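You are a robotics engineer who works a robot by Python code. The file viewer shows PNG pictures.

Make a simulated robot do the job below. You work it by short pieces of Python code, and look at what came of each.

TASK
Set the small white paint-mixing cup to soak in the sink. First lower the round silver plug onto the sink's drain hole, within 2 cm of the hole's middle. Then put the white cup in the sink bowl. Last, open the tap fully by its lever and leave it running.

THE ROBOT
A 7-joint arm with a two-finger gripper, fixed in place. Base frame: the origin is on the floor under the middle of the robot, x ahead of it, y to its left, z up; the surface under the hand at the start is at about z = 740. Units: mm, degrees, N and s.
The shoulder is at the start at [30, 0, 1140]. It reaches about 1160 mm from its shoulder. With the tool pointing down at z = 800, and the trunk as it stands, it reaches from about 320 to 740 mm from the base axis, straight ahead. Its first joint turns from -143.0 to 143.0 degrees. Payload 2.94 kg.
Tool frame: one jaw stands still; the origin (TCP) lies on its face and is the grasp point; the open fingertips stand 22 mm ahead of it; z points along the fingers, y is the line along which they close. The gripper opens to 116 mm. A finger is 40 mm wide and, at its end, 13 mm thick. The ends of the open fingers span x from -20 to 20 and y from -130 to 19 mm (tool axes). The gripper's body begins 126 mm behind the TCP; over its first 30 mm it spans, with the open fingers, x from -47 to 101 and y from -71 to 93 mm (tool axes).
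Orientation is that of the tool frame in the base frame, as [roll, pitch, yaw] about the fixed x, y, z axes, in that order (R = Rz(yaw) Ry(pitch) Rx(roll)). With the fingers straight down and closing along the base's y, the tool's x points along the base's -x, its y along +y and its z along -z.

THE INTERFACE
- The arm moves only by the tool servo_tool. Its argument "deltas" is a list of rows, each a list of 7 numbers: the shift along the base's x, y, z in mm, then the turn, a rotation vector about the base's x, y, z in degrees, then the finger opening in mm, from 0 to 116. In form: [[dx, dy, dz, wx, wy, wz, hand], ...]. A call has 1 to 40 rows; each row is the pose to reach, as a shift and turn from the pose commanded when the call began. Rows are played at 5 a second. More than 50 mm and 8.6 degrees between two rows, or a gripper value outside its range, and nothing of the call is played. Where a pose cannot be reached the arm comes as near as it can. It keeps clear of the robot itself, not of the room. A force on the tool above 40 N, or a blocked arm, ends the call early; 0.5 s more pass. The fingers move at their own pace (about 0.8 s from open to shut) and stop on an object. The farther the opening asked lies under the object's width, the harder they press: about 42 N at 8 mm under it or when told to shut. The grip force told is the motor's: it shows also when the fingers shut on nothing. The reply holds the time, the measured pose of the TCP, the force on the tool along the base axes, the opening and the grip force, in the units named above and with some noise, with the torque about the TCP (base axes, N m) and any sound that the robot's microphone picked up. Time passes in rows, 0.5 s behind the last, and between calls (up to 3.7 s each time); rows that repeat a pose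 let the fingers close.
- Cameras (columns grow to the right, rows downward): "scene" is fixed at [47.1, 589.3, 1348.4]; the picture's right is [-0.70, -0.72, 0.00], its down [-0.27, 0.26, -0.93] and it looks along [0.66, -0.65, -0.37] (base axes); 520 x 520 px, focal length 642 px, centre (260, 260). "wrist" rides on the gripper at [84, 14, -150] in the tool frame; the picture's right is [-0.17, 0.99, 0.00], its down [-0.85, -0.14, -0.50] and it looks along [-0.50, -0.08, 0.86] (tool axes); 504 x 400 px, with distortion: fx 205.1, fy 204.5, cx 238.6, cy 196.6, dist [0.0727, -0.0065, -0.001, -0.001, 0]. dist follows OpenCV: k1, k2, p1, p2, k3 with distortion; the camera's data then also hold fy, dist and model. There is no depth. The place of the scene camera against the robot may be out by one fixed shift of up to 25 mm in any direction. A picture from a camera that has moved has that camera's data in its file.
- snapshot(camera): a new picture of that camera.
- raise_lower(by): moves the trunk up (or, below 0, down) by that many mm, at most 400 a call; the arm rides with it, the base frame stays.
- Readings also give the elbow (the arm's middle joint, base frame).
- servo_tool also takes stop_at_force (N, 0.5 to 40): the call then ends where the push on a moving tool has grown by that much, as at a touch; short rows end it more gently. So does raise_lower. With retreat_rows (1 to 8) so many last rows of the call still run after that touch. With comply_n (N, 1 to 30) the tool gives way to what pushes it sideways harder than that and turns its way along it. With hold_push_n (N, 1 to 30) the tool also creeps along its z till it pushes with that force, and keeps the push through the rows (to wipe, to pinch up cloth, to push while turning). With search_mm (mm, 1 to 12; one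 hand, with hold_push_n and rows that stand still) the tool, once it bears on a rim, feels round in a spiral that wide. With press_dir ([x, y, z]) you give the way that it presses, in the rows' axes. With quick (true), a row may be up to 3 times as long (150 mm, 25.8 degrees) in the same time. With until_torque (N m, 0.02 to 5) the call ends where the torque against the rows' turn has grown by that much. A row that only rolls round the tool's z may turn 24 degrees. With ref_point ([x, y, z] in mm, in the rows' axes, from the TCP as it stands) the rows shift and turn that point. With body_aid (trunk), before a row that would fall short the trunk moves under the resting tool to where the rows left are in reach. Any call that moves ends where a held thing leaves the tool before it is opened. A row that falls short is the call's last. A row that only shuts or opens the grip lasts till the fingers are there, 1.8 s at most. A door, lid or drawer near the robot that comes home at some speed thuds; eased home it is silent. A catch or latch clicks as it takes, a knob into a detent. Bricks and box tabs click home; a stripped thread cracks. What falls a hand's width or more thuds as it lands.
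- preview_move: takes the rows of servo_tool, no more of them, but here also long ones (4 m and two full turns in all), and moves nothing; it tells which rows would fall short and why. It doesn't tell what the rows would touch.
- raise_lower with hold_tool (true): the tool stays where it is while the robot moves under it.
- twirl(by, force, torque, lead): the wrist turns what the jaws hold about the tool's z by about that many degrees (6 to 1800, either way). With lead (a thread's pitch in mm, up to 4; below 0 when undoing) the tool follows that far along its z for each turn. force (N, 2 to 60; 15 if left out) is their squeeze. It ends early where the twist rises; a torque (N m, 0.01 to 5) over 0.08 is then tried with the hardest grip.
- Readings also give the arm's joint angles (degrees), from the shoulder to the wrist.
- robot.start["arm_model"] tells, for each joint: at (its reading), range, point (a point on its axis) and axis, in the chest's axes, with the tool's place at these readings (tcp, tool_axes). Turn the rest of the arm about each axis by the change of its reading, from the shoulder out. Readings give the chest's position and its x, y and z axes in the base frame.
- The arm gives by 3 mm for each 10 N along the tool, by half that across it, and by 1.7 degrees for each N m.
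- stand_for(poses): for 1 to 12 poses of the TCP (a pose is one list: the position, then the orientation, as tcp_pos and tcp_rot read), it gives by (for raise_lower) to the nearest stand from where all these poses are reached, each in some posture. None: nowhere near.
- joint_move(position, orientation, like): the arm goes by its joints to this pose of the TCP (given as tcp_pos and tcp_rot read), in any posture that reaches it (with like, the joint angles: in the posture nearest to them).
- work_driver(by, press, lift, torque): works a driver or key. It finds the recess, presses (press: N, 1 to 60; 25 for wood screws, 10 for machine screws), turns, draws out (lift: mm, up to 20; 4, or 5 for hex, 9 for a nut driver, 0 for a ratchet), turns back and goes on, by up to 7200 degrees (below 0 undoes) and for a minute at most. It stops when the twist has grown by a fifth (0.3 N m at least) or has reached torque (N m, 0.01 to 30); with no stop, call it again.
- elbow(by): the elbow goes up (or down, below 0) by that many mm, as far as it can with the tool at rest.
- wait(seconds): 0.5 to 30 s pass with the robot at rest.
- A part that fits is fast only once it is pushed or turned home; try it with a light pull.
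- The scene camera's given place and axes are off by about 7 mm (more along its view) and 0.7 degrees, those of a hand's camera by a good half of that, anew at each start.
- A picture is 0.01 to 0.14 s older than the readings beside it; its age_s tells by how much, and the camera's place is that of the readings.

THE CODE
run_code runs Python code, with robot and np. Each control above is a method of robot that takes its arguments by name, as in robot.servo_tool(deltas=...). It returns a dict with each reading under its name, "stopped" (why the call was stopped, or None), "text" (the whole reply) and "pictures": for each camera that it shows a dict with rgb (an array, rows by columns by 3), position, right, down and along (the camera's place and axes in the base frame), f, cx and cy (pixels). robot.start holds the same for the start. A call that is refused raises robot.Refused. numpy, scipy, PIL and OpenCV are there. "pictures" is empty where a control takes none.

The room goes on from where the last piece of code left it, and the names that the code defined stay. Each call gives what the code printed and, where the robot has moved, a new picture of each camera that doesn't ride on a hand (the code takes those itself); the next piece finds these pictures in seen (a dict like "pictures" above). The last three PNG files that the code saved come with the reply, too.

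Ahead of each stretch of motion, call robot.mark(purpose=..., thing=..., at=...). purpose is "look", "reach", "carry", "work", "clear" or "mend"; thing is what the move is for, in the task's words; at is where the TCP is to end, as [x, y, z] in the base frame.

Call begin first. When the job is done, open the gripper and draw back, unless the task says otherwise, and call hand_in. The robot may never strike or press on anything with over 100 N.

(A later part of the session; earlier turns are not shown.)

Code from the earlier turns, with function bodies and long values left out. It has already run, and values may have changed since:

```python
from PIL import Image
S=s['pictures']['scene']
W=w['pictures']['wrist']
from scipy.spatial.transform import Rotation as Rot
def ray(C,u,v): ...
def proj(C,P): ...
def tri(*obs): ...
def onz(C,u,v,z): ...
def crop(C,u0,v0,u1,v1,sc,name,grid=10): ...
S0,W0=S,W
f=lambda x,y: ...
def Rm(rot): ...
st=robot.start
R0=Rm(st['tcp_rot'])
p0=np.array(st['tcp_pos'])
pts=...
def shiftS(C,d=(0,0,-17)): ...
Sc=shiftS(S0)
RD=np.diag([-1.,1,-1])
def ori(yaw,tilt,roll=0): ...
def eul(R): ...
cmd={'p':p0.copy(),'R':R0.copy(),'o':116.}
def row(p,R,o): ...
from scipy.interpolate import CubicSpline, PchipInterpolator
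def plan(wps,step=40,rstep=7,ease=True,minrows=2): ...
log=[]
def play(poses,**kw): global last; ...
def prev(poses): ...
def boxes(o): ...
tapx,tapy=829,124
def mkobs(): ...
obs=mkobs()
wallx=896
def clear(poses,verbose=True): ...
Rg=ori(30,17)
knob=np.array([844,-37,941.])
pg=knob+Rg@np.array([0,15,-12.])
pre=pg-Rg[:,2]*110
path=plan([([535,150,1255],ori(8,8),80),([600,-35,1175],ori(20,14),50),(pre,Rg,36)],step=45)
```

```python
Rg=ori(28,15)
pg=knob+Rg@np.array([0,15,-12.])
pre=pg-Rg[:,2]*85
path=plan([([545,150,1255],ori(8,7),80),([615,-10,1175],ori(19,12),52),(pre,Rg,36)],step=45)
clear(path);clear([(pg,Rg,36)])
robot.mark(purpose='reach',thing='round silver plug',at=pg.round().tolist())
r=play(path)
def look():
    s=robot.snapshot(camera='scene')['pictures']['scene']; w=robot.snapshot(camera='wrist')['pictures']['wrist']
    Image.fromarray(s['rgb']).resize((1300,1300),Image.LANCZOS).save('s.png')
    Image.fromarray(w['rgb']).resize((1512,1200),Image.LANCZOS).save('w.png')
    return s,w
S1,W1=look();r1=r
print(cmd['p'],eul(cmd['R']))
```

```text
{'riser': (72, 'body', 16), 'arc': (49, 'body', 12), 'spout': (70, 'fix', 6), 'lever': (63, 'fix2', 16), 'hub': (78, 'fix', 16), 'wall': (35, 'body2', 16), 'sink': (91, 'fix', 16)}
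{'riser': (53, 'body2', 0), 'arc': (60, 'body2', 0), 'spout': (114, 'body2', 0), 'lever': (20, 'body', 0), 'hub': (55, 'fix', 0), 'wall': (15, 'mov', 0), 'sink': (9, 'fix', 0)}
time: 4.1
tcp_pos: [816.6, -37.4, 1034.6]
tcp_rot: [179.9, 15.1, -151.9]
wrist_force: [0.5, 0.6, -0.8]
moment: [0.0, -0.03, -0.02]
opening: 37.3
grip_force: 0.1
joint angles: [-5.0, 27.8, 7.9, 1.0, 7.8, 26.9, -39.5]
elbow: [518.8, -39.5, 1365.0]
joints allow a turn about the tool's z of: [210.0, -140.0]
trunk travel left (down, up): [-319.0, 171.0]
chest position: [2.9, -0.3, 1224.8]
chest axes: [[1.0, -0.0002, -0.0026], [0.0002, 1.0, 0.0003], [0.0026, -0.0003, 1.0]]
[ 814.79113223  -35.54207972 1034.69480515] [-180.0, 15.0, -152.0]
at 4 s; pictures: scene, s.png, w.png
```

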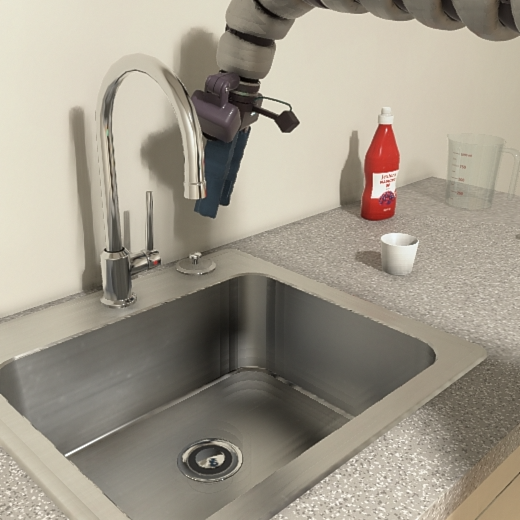

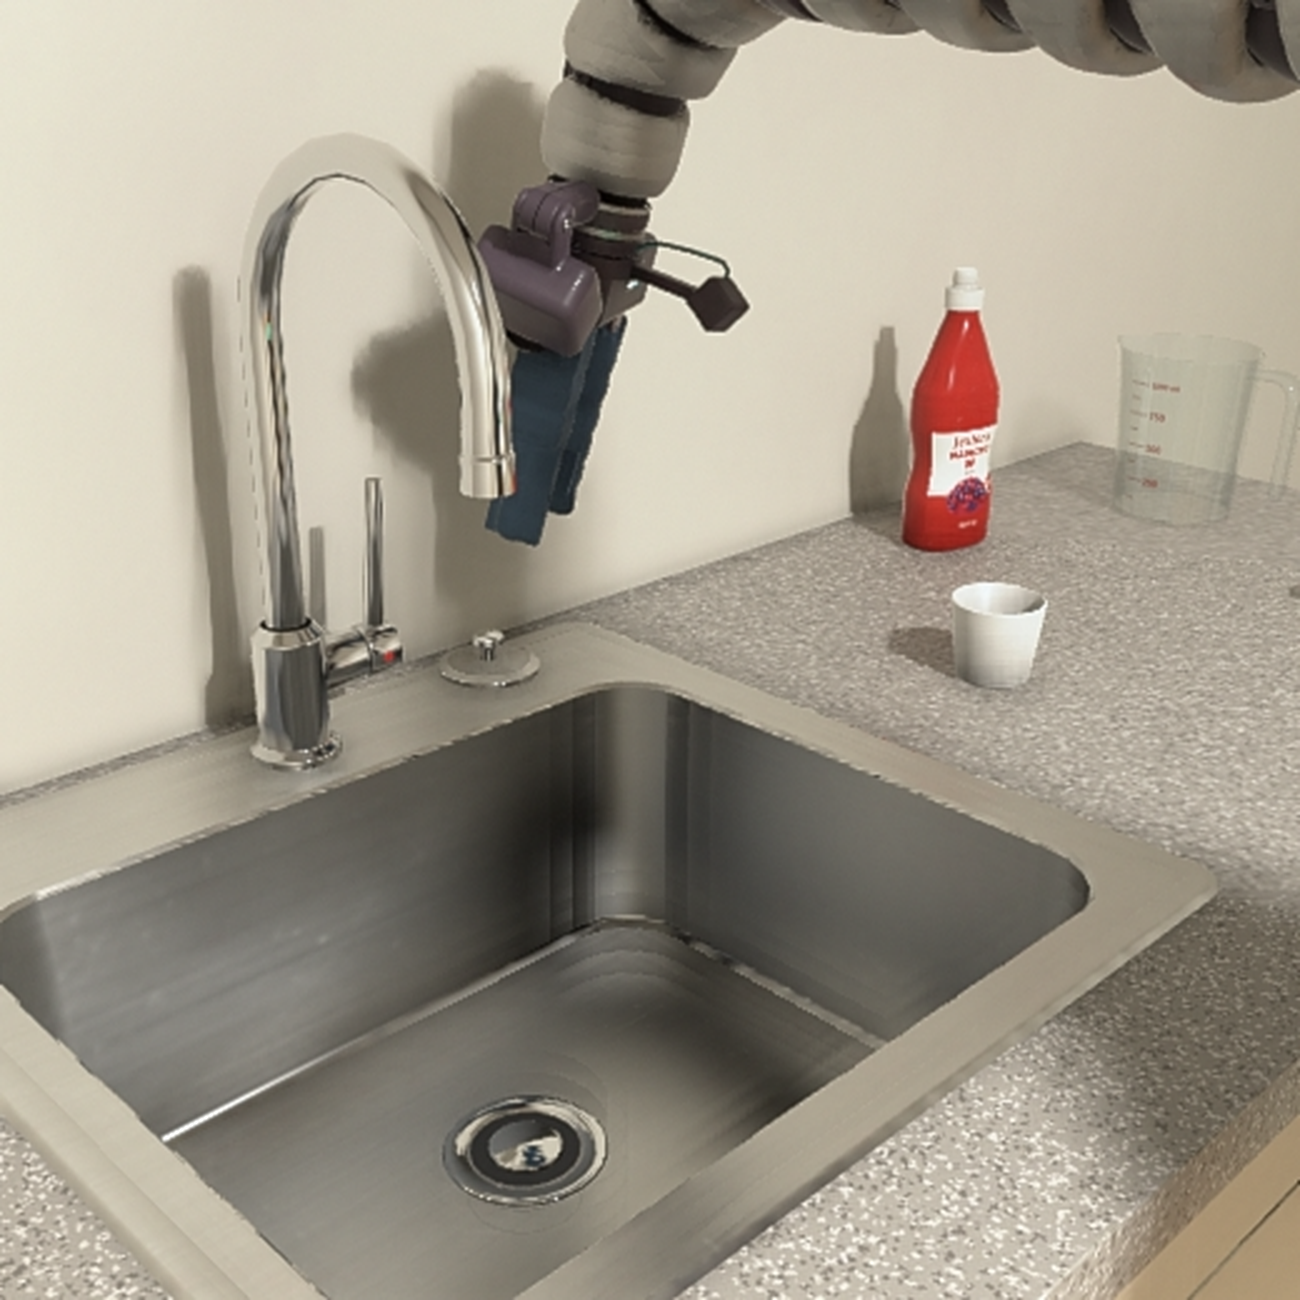

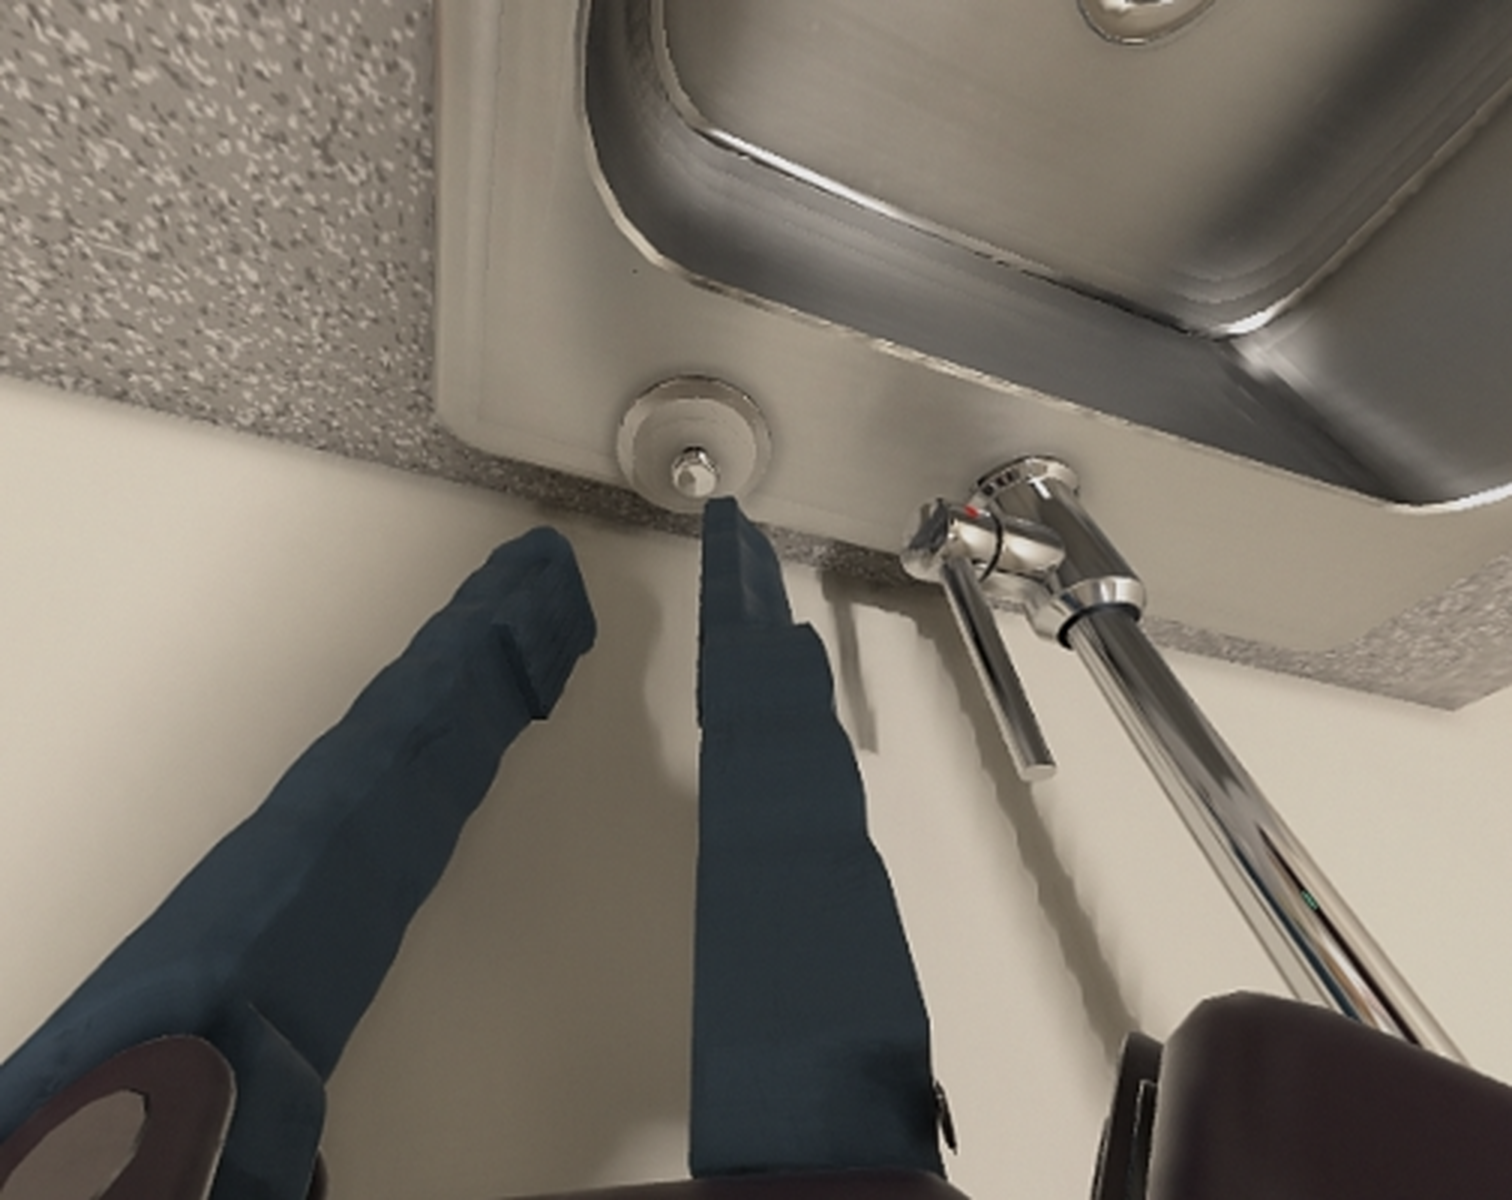

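```python
def avg(cam,n=6):
    ps=[robot.snapshot(camera=cam)['pictures'][cam] for _ in range(n)]
    C=dict(ps[-1]);C['rgb']=np.mean([p['rgb'].astype(float) for p in ps],0).round().astype(np.uint8)
    for k in('position','right','down','along'): C[k]=np.mean([p[k] for p in ps],0)
    return C
S1=avg('scene');W1=avg('wrist')
print({k:v for k,v in W1.items() if k!='rgb'})
def gam(C,g=0.6):
    C=dict(C);C['rgb']=(255*(C['rgb']/255.)**g).astype(np.uint8);return C
crop(gam(S1,.8),135,180,245,285,12,'a.png'); crop(gam(W1),150,115,280,245,10,'b.png'); crop(W1,290,140,400,270,10,'c.png')
```

```text
{'position': array([ 704.5,  -82.1, 1157.1]), 'right': array([-0.3246,  0.9448,  0.0457]), 'down': array([0.679 , 0.1991, 0.7066]), 'along': array([ 0.6584,  0.2605, -0.7061]), 'f': 205.1, 'cx': 238.6, 'cy': 196.6, 'fy': 204.5, 'dist': array([ 0.0727, -0.0065, -0.001 , -0.001 ,  0.    ]), 'model': 'radial', 'age_s': 0.056}
at 4 s; pictures: a.png, b.png, c.png
```

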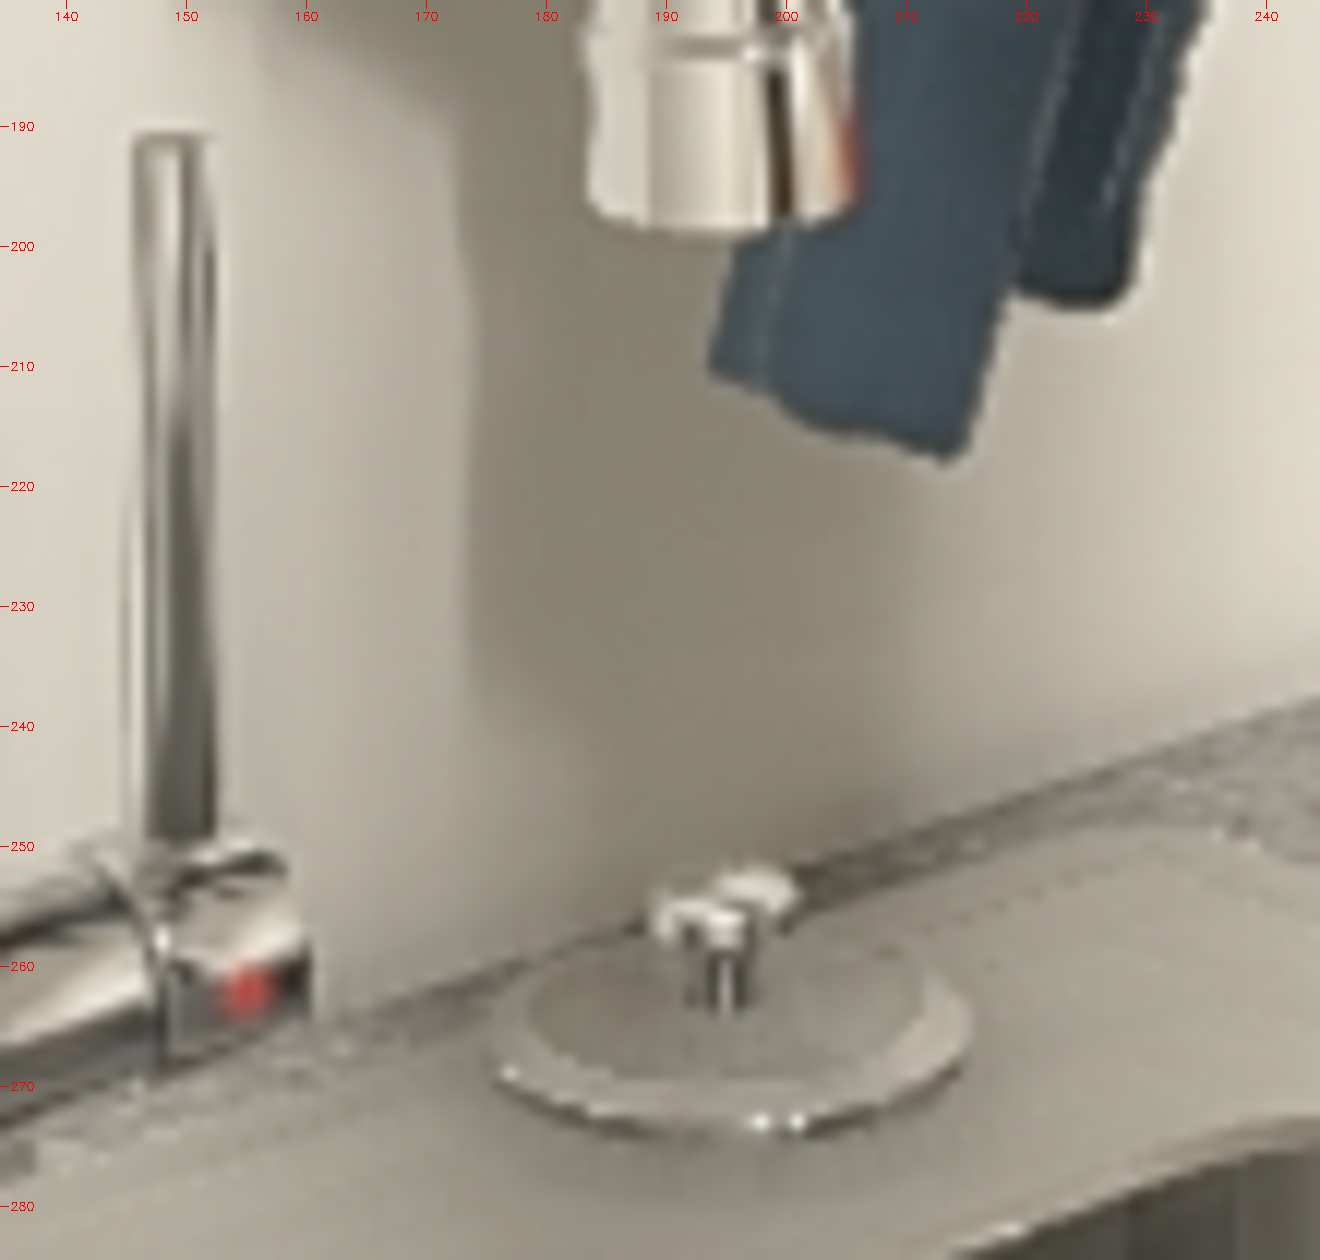

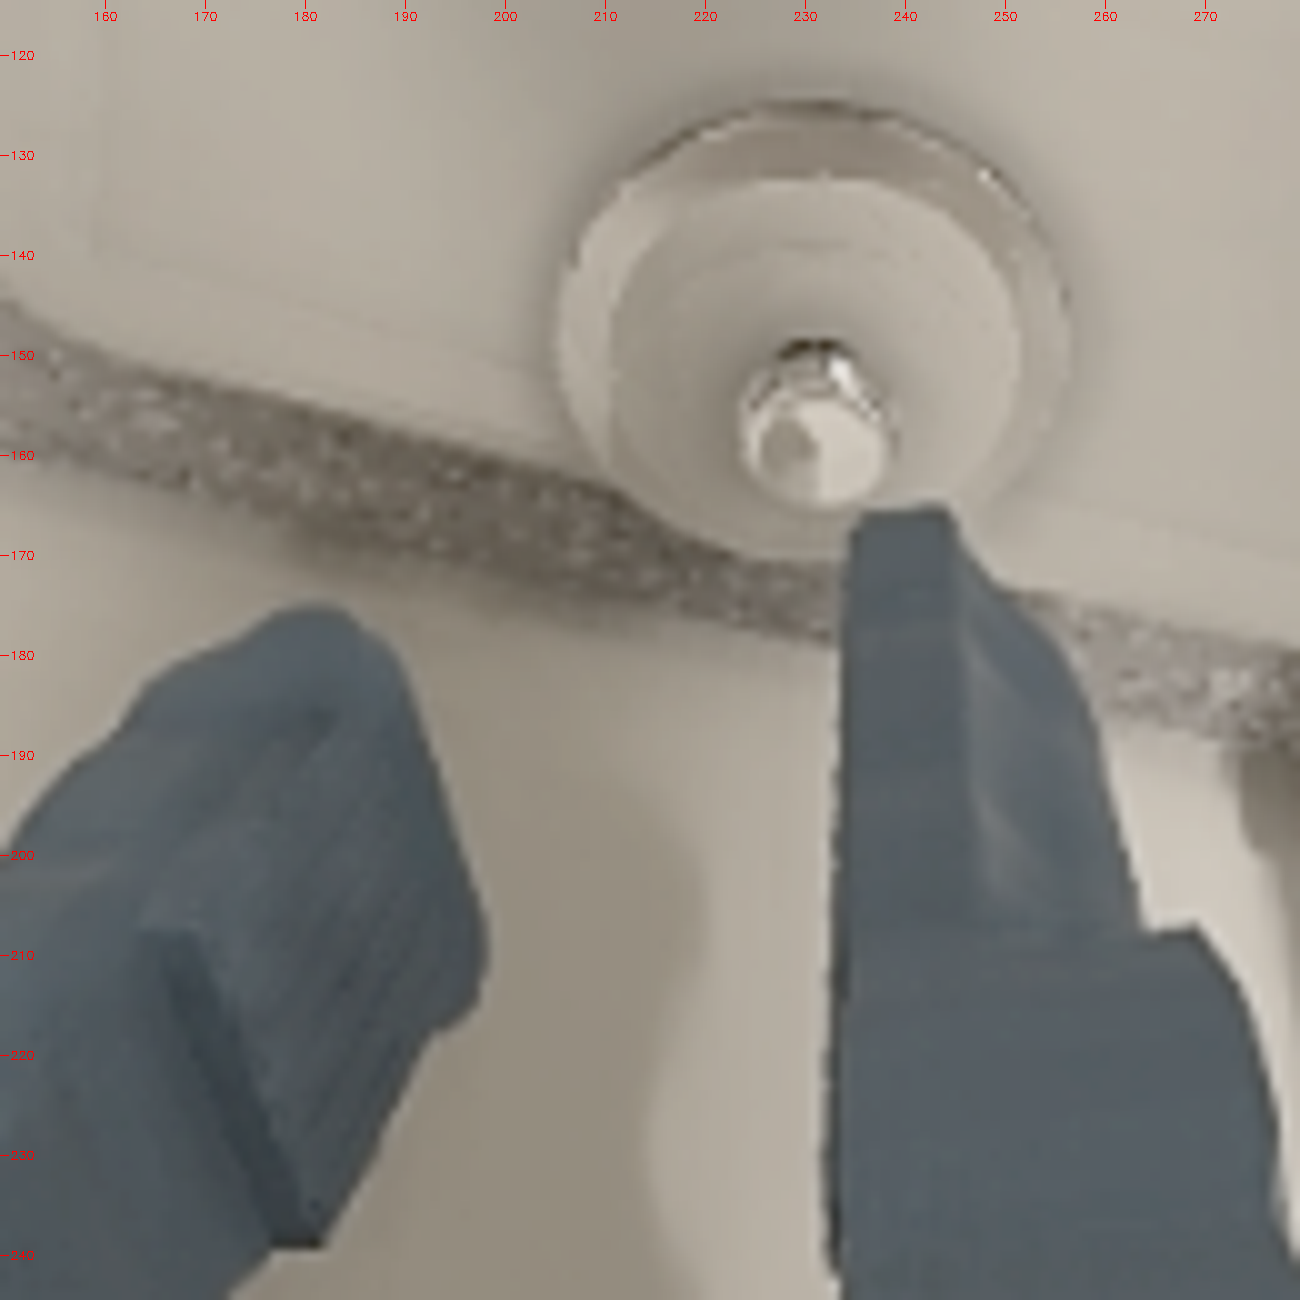

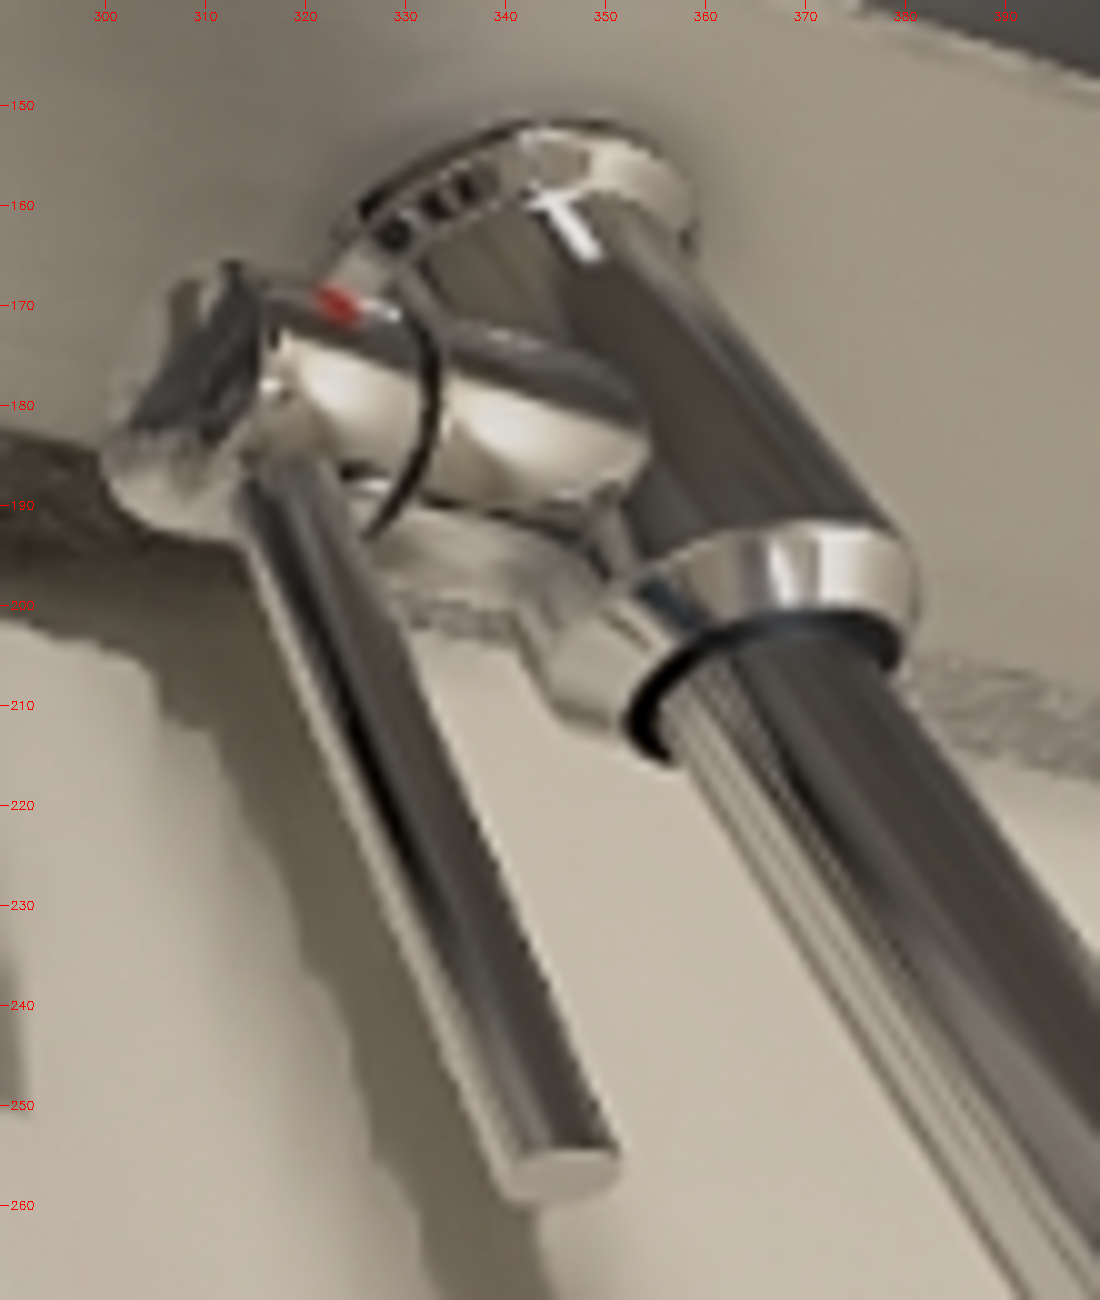

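```python
from scipy.optimize import least_squares
def adjS(C,x):
    C=dict(C);R=Rot.from_rotvec(x[3:6],degrees=True).as_matrix()
    C['position']=np.array(C['position'])+x[:3]
    for k in('right','down','along'):C[k]=R@C[k]
    return C
def adjW(C,x):
    C=dict(C);M=np.c_[C['right'],C['down'],C['along']]
    C['position']=np.array(C['position'])+M@x[:3]
    M=M@Rot.from_rotvec(x[3:6],degrees=True).as_matrix()
    C['right'],C['down'],C['along']=M.T
    return C
def adj(C,x): return adjW(C,x[6:12]) if 'dist' in C else adjS(C,x[:6])
M0=np.c_[W0['right'],W0['down'],W0['along']]
camR=R0.T@M0; camp=R0.T@(W0['position']-p0); print(camp,camR)
def toolof(W):
    R=np.c_[W['right'],W['down'],W['along']]@camR.T; return W['position']-R@camp,R
p1,R1=toolof(W1);print(p1,eul(R1))
LM={'knob':[(S1,195,254.5),(W0,140,235.2),(W1,231.3,159.3)],
'disc':[(S1,195.2,263.8),(W1,230.8,151),(W0,142.3,231.5)],
'ltip':[(S1,148.8,191.2),(W0,152.8,260.3),(W1,345.7,257.2)],
'red':[(S1,155,262),(W0,166.5,227.7),(W1,323,169.7)],
'collar':[(S0,113.7,248.3),(W0,185.7,237.3),(W1,366,209.5)],
'drain':[(S0,*f(630,1381)),(W0,*f(554,416))],
'spout':[(S0,194.5,181.5),(W0,135.5,208)]}
FO=[(S0,p0,R0,(1,0),82,91.2),(S0,p0,R0,(1,1),71.7,91.3),(W0,p0,R0,(1,0),234.6,165.5),(W0,p0,R0,(1,1),244,164.8),(S1,p1,R1,(1,0),215.5,217.3),(S1,p1,R1,(1,1),213,218.3),(S1,p1,R1,(-1,1),193.3,210.8)]
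def solve():
    names=list(LM)
    def res(x):
        r=[x[:3]/15,x[3:6]/.5,x[6:9]/2.5,x[9:12]/.3,[(x[12]-18)/2,(x[13]-8)/2,(x[14]-22)/1,x[15]/1]]
        for i,n in enumerate(names):
            P=x[16+3*i:19+3*i]
            for C,u,v in LM[n]: r.append((proj(adj(C,x),P)[0]-[u,v])/.7)
        for C,p,R,(a,b),u,v in FO:
            r.append((proj(adj(C,x),p+R@[a*x[12],x[15]+b*x[13],x[14]])[0]-[u,v])/.8)
        return np.concatenate(r)
    x0=np.r_[0,0,-17,np.zeros(9),18,8,22,0,np.concatenate([tri(*LM[n])[0] for n in names])]
    s=least_squares(res,x0);x=s.x
    cov=np.linalg.inv(s.jac.T@s.jac);sd=np.sqrt(np.diag(cov))
    print('cost',s.cost,'S',x[:6].round(2),'W',x[6:12].round(2),'finger',x[12:16].round(1))
    out={}
    for i,n in enumerate(names): out[n]=x[16+3*i:19+3*i];print(n,out[n].round(1),sd[16+3*i:19+3*i].round(1))
    return x,out
X,L=solve()
Wa=adj(W1,X);Sa=adj(S1,X)
print('knob in tool',R1.T@(L['knob']-p1))
print('knob w',onz(Wa,223.5,157.5,L['knob'][2]-3),onz(Wa,239.3,157.5,L['knob'][2]-3))
print('disc w',onz(Wa,205.3,148,L['disc'][2]-3),onz(Wa,256.7,148,L['disc'][2]-3))
for z in (908,912,916,920):
    print(z,'wall',onz(Wa,*f(200,425),z),onz(Wa,*f(1300,678),z),onz(adj(W0,X),*f(400,732),z),onz(Sa,*f(690,725),z),'rim',onz(Wa,*f(1000,384),z),onz(Sa,*f(375,952),z),onz(adj(W0,X),*f(600,610),z))
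P,e=tri((Sa,226.5,205),(Wa,182,175));print('moving tip',R1.T@(P-p1),e)
```

```text
[  82.54967662   14.09484306 -150.13759119] [[-0.16537872 -0.851192   -0.49836138]
 [ 0.98618798 -0.14369319 -0.0817293 ]
 [-0.00209851 -0.50502427  0.86310961]]
[ 815.44813304  -38.56154438 1033.21626819] [179.93, 14.9, -151.88]
cost 7.461790660637554 S [ 10.45  -2.31 -11.71   0.25   0.69   0.08] W [-1.04 -2.35  1.33  0.07  0.54 -0.18] finger [17.7  8.6 21.4  0.3]
knob [845.6 -31.5 935.7] [1.5 1.3 1.8]
disc [845.2 -31.7 918.3] [1.5 1.3 1.9]
ltip [ 828.    64.  1067.8] [1.1 1.3 1.3]
red [811.1  71.9 961.8] [1.2 1.4 1.5]
collar [828.2 130.8 995.5] [1.2 1.6 1.5]
drain [621.2 131.1 736.6] [3.4 3.3 5.9]
spout [ 638.7  127.8 1132.7] [2.1 2.  1.8]
knob in tool [ -3.84046552  -8.0663445  101.94386236]
knob w [848.4 -40.8 932.7] [842.3 -21.5 932.7]
disc w [852.8 -64.3 915.3] [8.320e+02 5.000e-01 9.153e+02]
908 wall [ 902.3 -225.4  908. ] [898.8 415.4 908. ] [895.9 -87.8 908. ] [ 905.8 -163.   908. ] rim [779.6  85.4 908. ] [780.5 151.1 908. ] [777.  168.1 908. ]
912 wall [ 899.1 -223.1  912. ] [895.6 407.3 912. ] [892.7 -84.6 912. ] [ 897.8 -156.   912. ] rim [778.3  82.6 912. ] [773.7 155.2 912. ] [774.7 169.3 912. ]
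916 wall [ 895.9 -220.8  916. ] [892.5 399.2 916. ] [889.5 -81.4 916. ] [ 889.9 -149.   916. ] rim [777.1  79.9 916. ] [767.  159.3 916. ] [772.4 170.6 916. ]
920 wall [ 892.7 -218.5  920. ] [889.3 391.2 920. ] [886.3 -78.2 920. ] [ 882. -142.  920.] rim [775.9  77.2 920. ] [760.2 163.3 920. ] [770.  171.8 920. ]
moving tip [ 19.06847777 -44.36473165  13.61652135] [0.6, 0.6]
at 4 s; pictures: none, as the robot has not moved
```

```python
tapx,tapy=828.5,130;obs=mkobs();wallx=897
kc=L['knob']+[0,0,-3]
pg=kc-Rg@np.array([2,-14,12.3]);print(pg)
clear([(pg,Rg,36)])
r=play(plan([(pg-Rg[:,2]*20,Rg,36)],step=30))
S2=avg('scene');W2=avg('wrist');p2,R2=toolof(W2);print(cmd['p'],p2,eul(R2))
crop(gam(S2,.8),135,180,245,285,12,'a.png'); crop(gam(W2),150,115,280,245,10,'b.png')
print(proj(adj(W2,X),L['knob']))
```

```text
[837.90332908 -19.68629455 945.07215377]
{'riser': (52, 'body2', 0), 'arc': (60, 'body2', 0), 'spout': (117, 'body2', 0), 'lever': (13, 'body', 0), 'hub': (57, 'fix', 0), 'wall': (13, 'body2', 0), 'sink': (2, 'mov', 0)}
time: 5.6
tcp_pos: [832.0, -21.8, 961.8]
tcp_rot: [180.0, 15.0, -151.8]
wrist_force: [0.1, -0.3, -1.9]
moment: [0.03, -0.08, 0.0]
opening: 37.3
grip_force: 0.0
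joint angles: [4.1, 32.2, 0.7, -2.8, 8.5, 27.3, -34.0]
elbow: [532.4, -44.1, 1286.7]
joints allow a turn about the tool's z of: [10.0, 0.0]
trunk travel left (down, up): [-319.0, 171.0]
chest position: [3.4, -0.9, 1226.3]
chest axes: [[1.0, 0.0006, -0.0027], [-0.0006, 1.0, 0.0001], [0.0027, -0.0001, 1.0]]
[833.33285602 -22.11645818 964.3906703 ] [831.78431555 -22.70982992 962.16646656] [-179.93, 14.85, -151.81]
[[222.62943814 183.96592699]]
at 6 s; pictures: scene, a.png, b.png
```

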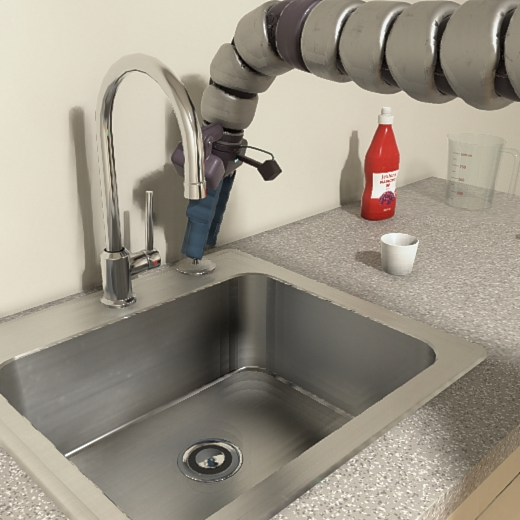

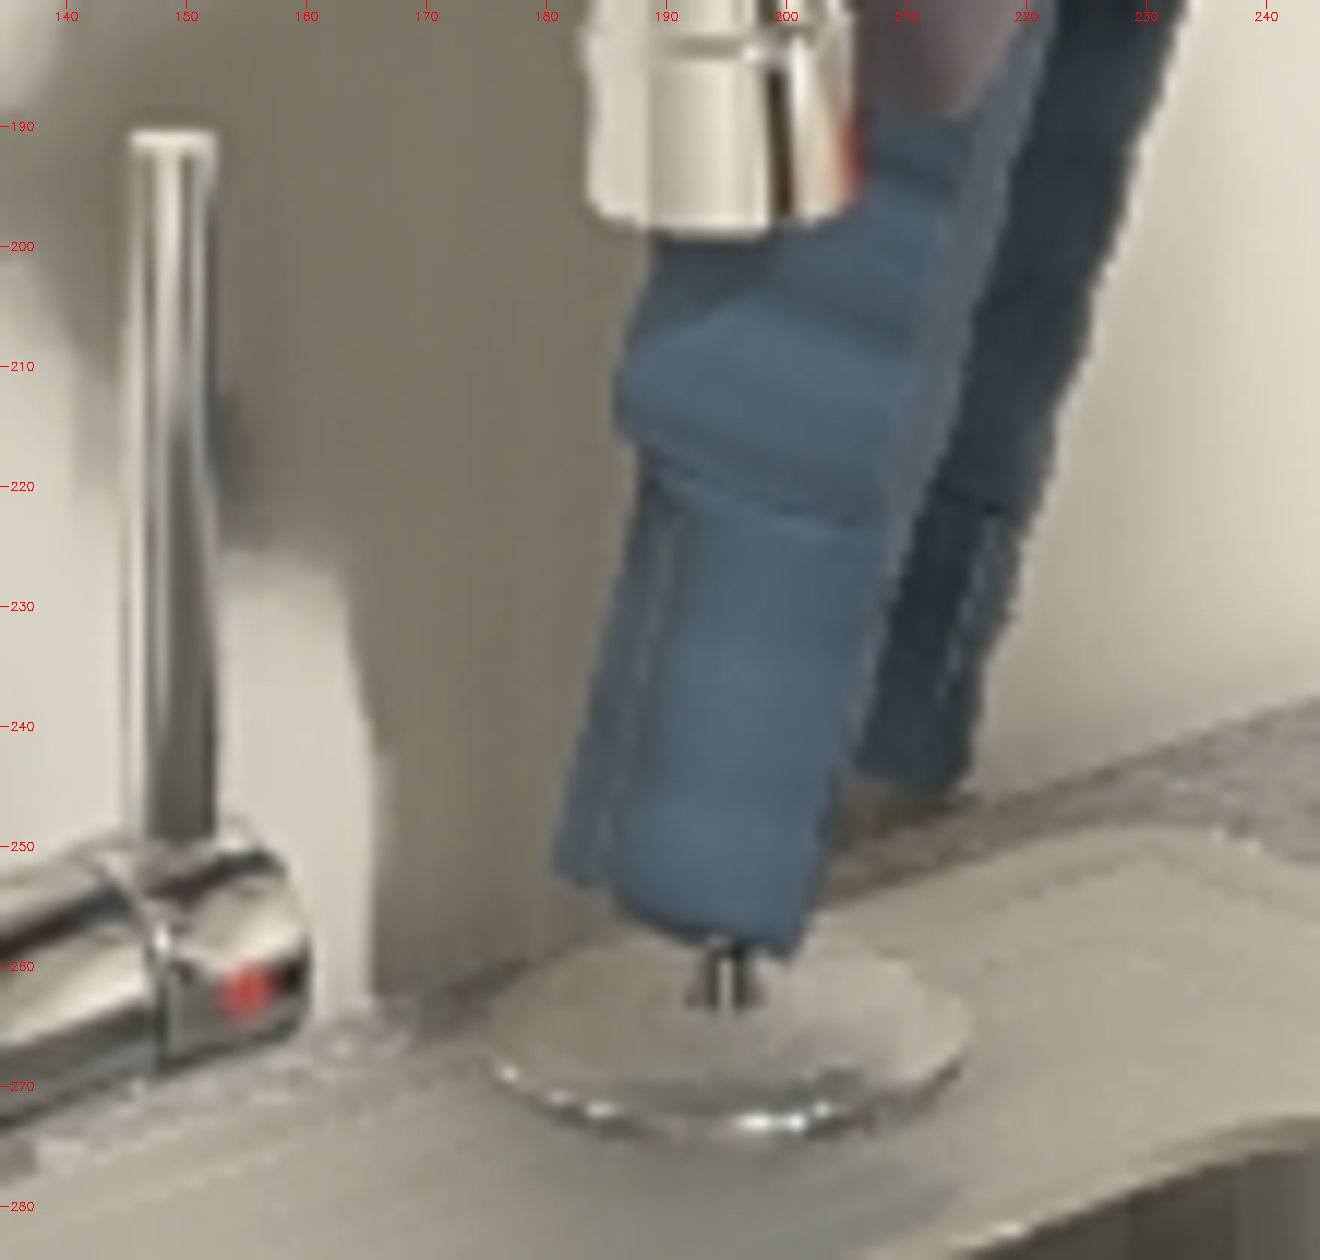

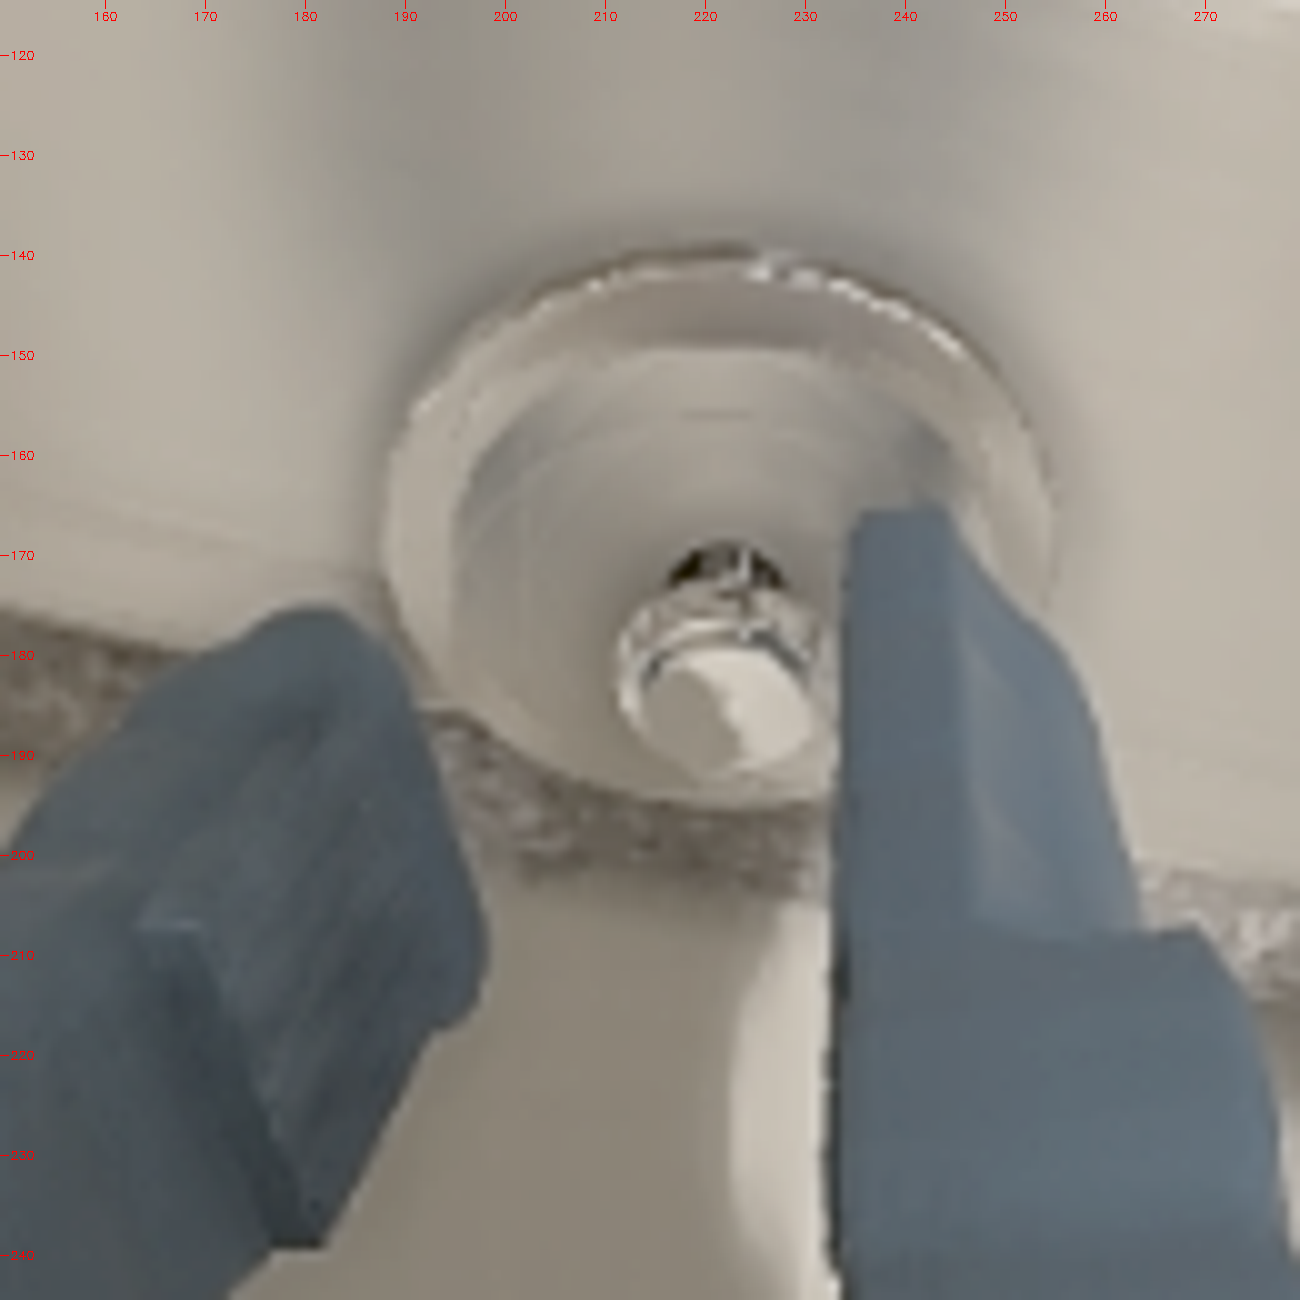

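```python
LM['knob'].append((W2,222.3,185.2));LM['disc'].append((W2,221.5,172.5))
FO+= [(S2,p2,R2,(1,0),201.5,258.5),(S2,p2,R2,(1,1),199.5,259.7),(S2,p2,R2,(-1,1),180.3,252.3)]
X,L=solve()
print(R2.T@(L['knob']-p2))
prev(plan([(pg,Rg,36)],step=6,ease=False))
print(robot.stand_for(poses=[[*pg,*eul(Rg)]])['text'])
Image.fromarray(W2['rgb']).resize((1512,1200),Image.LANCZOS).save('w.png')
```

```text
cost 9.572136739459172 S [ 12.38  -3.02 -11.27   0.19   0.8    0.05] W [-0.85 -2.62  1.87  0.04  0.45 -0.2 ] finger [17.7  8.5 21.4  0.3]
knob [845.6 -31.8 936.5] [1.3 1.1 1.6]
disc [845.4 -32.5 918.5] [1.3 1.1 1.6]
ltip [ 827.9   63.4 1067.6] [1.  1.3 1.3]
red [811.1  71.2 961.9] [1.2 1.3 1.4]
collar [828.3 130.  995.4] [1.2 1.4 1.4]
drain [621.1 130.1 737.1] [3.3 3.2 5.5]
spout [ 638.4  127.8 1133.1] [2.  2.  1.7]
[ -1.07844658 -14.52426886  26.82241495]
4 would fall short: row 1, 2, 3, 4 (row 1: the arm can't take that pose from this posture; short by 5.0 mm and 0.0 degrees; no clear posture reaches the last pose from here; it does with the tool turned by [-13.0, -7.0, -4.0] degrees about the base axes; with body_aid the robot looks for a place from which the rows are in reach)
by: None
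at 6 s; pictures: scene, w.png
```

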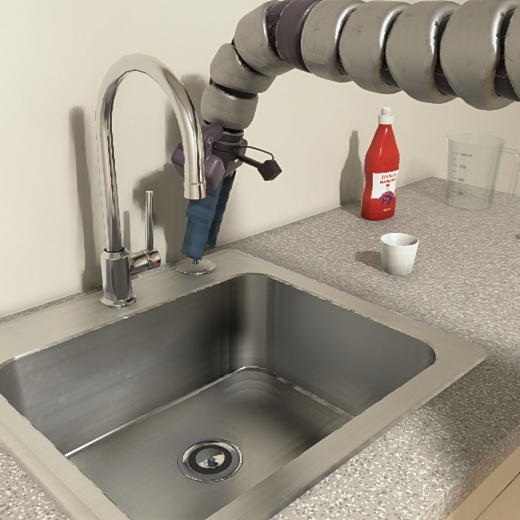

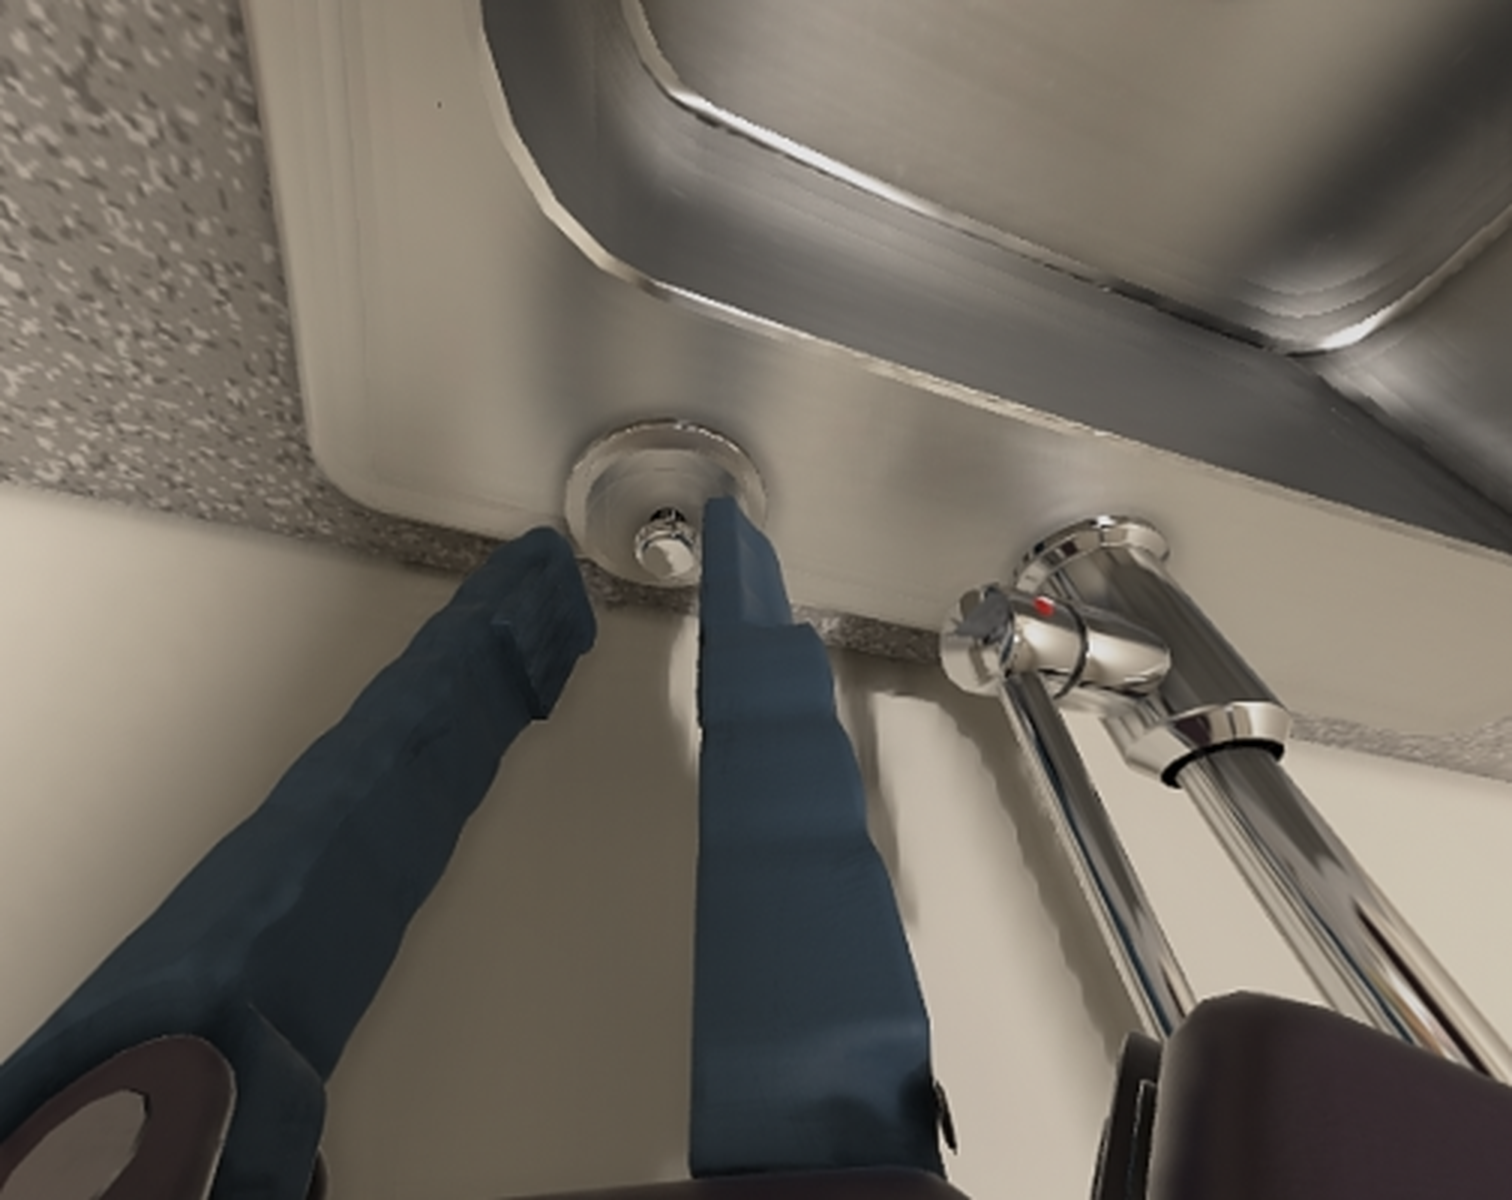

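```python
kc=L['knob']+[0,0,-3.5]
for yaw in (0,10,20,28,35,45,55):
    out=[]
    for tilt in (8,12,15,18,21,25):
        R=ori(yaw,tilt);p=kc-R@np.array([2,-13.5,12.3])
        t=robot.preview_move(deltas=[row(p,R,36)])['text']
        out.append(('ok' if 'every row' in t else 'NO')+'/'+robot.stand_for(poses=[[*p,*eul(R)]])['text'][4:])
    print(yaw,out)
for d in ([0,0,-18],[-5,0,-18],[-10,0,-18],[5,-5,-18],[5,-10,-18],[5,0,0],[10,0,0],[0,5,0],[0,10,0]):
    print(d,robot.preview_move(deltas=[[*d,0,0,0,36]])['text'][:140])
```

```text
0 ['NO/None', 'NO/None', 'ok/None', 'ok/0.0', 'ok/0.0', 'ok/0.0']
10 ['NO/None', 'NO/None', 'ok/None', 'ok/0.0', 'ok/0.0', 'ok/0.0']
20 ['NO/None', 'NO/None', 'NO/None', 'ok/0.0', 'ok/0.0', 'ok/0.0']
28 ['NO/None', 'NO/None', 'NO/None', 'ok/0.0', 'ok/0.0', 'ok/0.0']
35 ['NO/None', 'NO/None', 'NO/None', 'ok/0.0', 'ok/0.0', 'ok/0.0']
45 ['NO/None', 'NO/None', 'NO/None', 'NO/None', 'ok/None', 'ok/0.0']
55 ['NO/None', 'NO/None', 'NO/None', 'NO/None', 'NO/None', 'NO/None']
[0, 0, -18] every row is in reach
[-5, 0, -18] every row is in reach
[-10, 0, -18] every row is in reach
[5, -5, -18] would fall short: row 1 (row 1: the arm can't take that pose from this posture; short by 20.0 mm and 0.0 degrees; no clear posture reaches t
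[5, -10, -18] would fall short: row 1 (row 1: the arm can't take that pose from this posture; short by 21.0 mm and 0.0 degrees; no clear posture reaches t
[5, 0, 0] would fall short: row 1 (row 1: the arm can't take that pose from this posture; short by 7.0 mm and 0.0 degrees; no clear posture reaches th
[10, 0, 0] would fall short: row 1 (row 1: the arm can't take that pose from this posture; short by 12.0 mm and 0.0 degrees; no clear posture reaches t
[0, 5, 0] every row is in reach
[0, 10, 0] every row is in reach
at 6 s; pictures: scene
```

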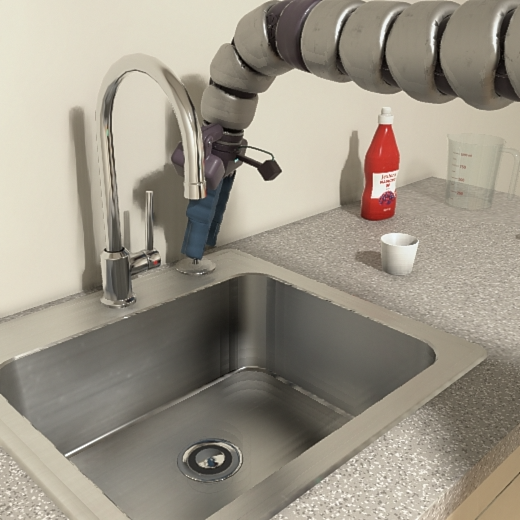

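```python
Rg=ori(27,18);pg=kc-Rg@np.array([4,-13,12.6]);print(pg)
path=plan([(pg,Rg,36)],step=5,ease=False);prev(path);clear(path)
robot.mark(purpose='reach',thing='round silver plug',at=pg.round().tolist())
r=play(path,stop_at_force=4)
S3=avg('scene');W3=avg('wrist');p3,R3=toolof(W3);print(cmd['p'],p3,eul(R3),R3.T@(L['knob']-p3))
crop(gam(S3,.8),135,180,245,285,12,'a.png'); crop(gam(W3),150,115,280,245,10,'b.png')
print(proj(adj(W3,X),L['knob']))
```

```text
[839.65691349 -20.25850569 946.25304104]
4 every row is in reach
{'riser': (56, 'body2', 0), 'arc': (62, 'body2', 0), 'spout': (116, 'body2', 2), 'lever': (18, 'body', 3), 'hub': (57, 'fix', 0), 'wall': (11, 'mov', 3), 'sink': (2, 'fix', 3)}
time: 6.9
tcp_pos: [839.8, -21.0, 946.0]
tcp_rot: [179.9, 18.3, -152.9]
wrist_force: [-0.1, -0.4, 0.6]
moment: [0.03, 0.05, 0.02]
opening: 37.3
grip_force: 0.0
joint angles: [6.8, 31.2, -0.8, 0.1, 10.2, 23.6, -34.5]
elbow: [534.4, -49.2, 1287.8]
joints allow a turn about the tool's z of: [210.0, -140.0]
trunk travel left (down, up): [-319.0, 171.0]
chest position: [3.1, 0.3, 1226.0]
chest axes: [[1.0, 0.0, -0.0026], [0.0, 1.0, 0.0002], [0.0026, -0.0002, 1.0]]
[839.65691349 -20.25850569 946.25304104] [839.60171569 -22.2018614  946.1370406 ] [-179.98, 18.0, -152.71] [  2.05215893 -11.29624957   9.43513064]
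[[224.06628422 190.0190335 ]]
at 7 s; pictures: scene, a.png, b.png
```

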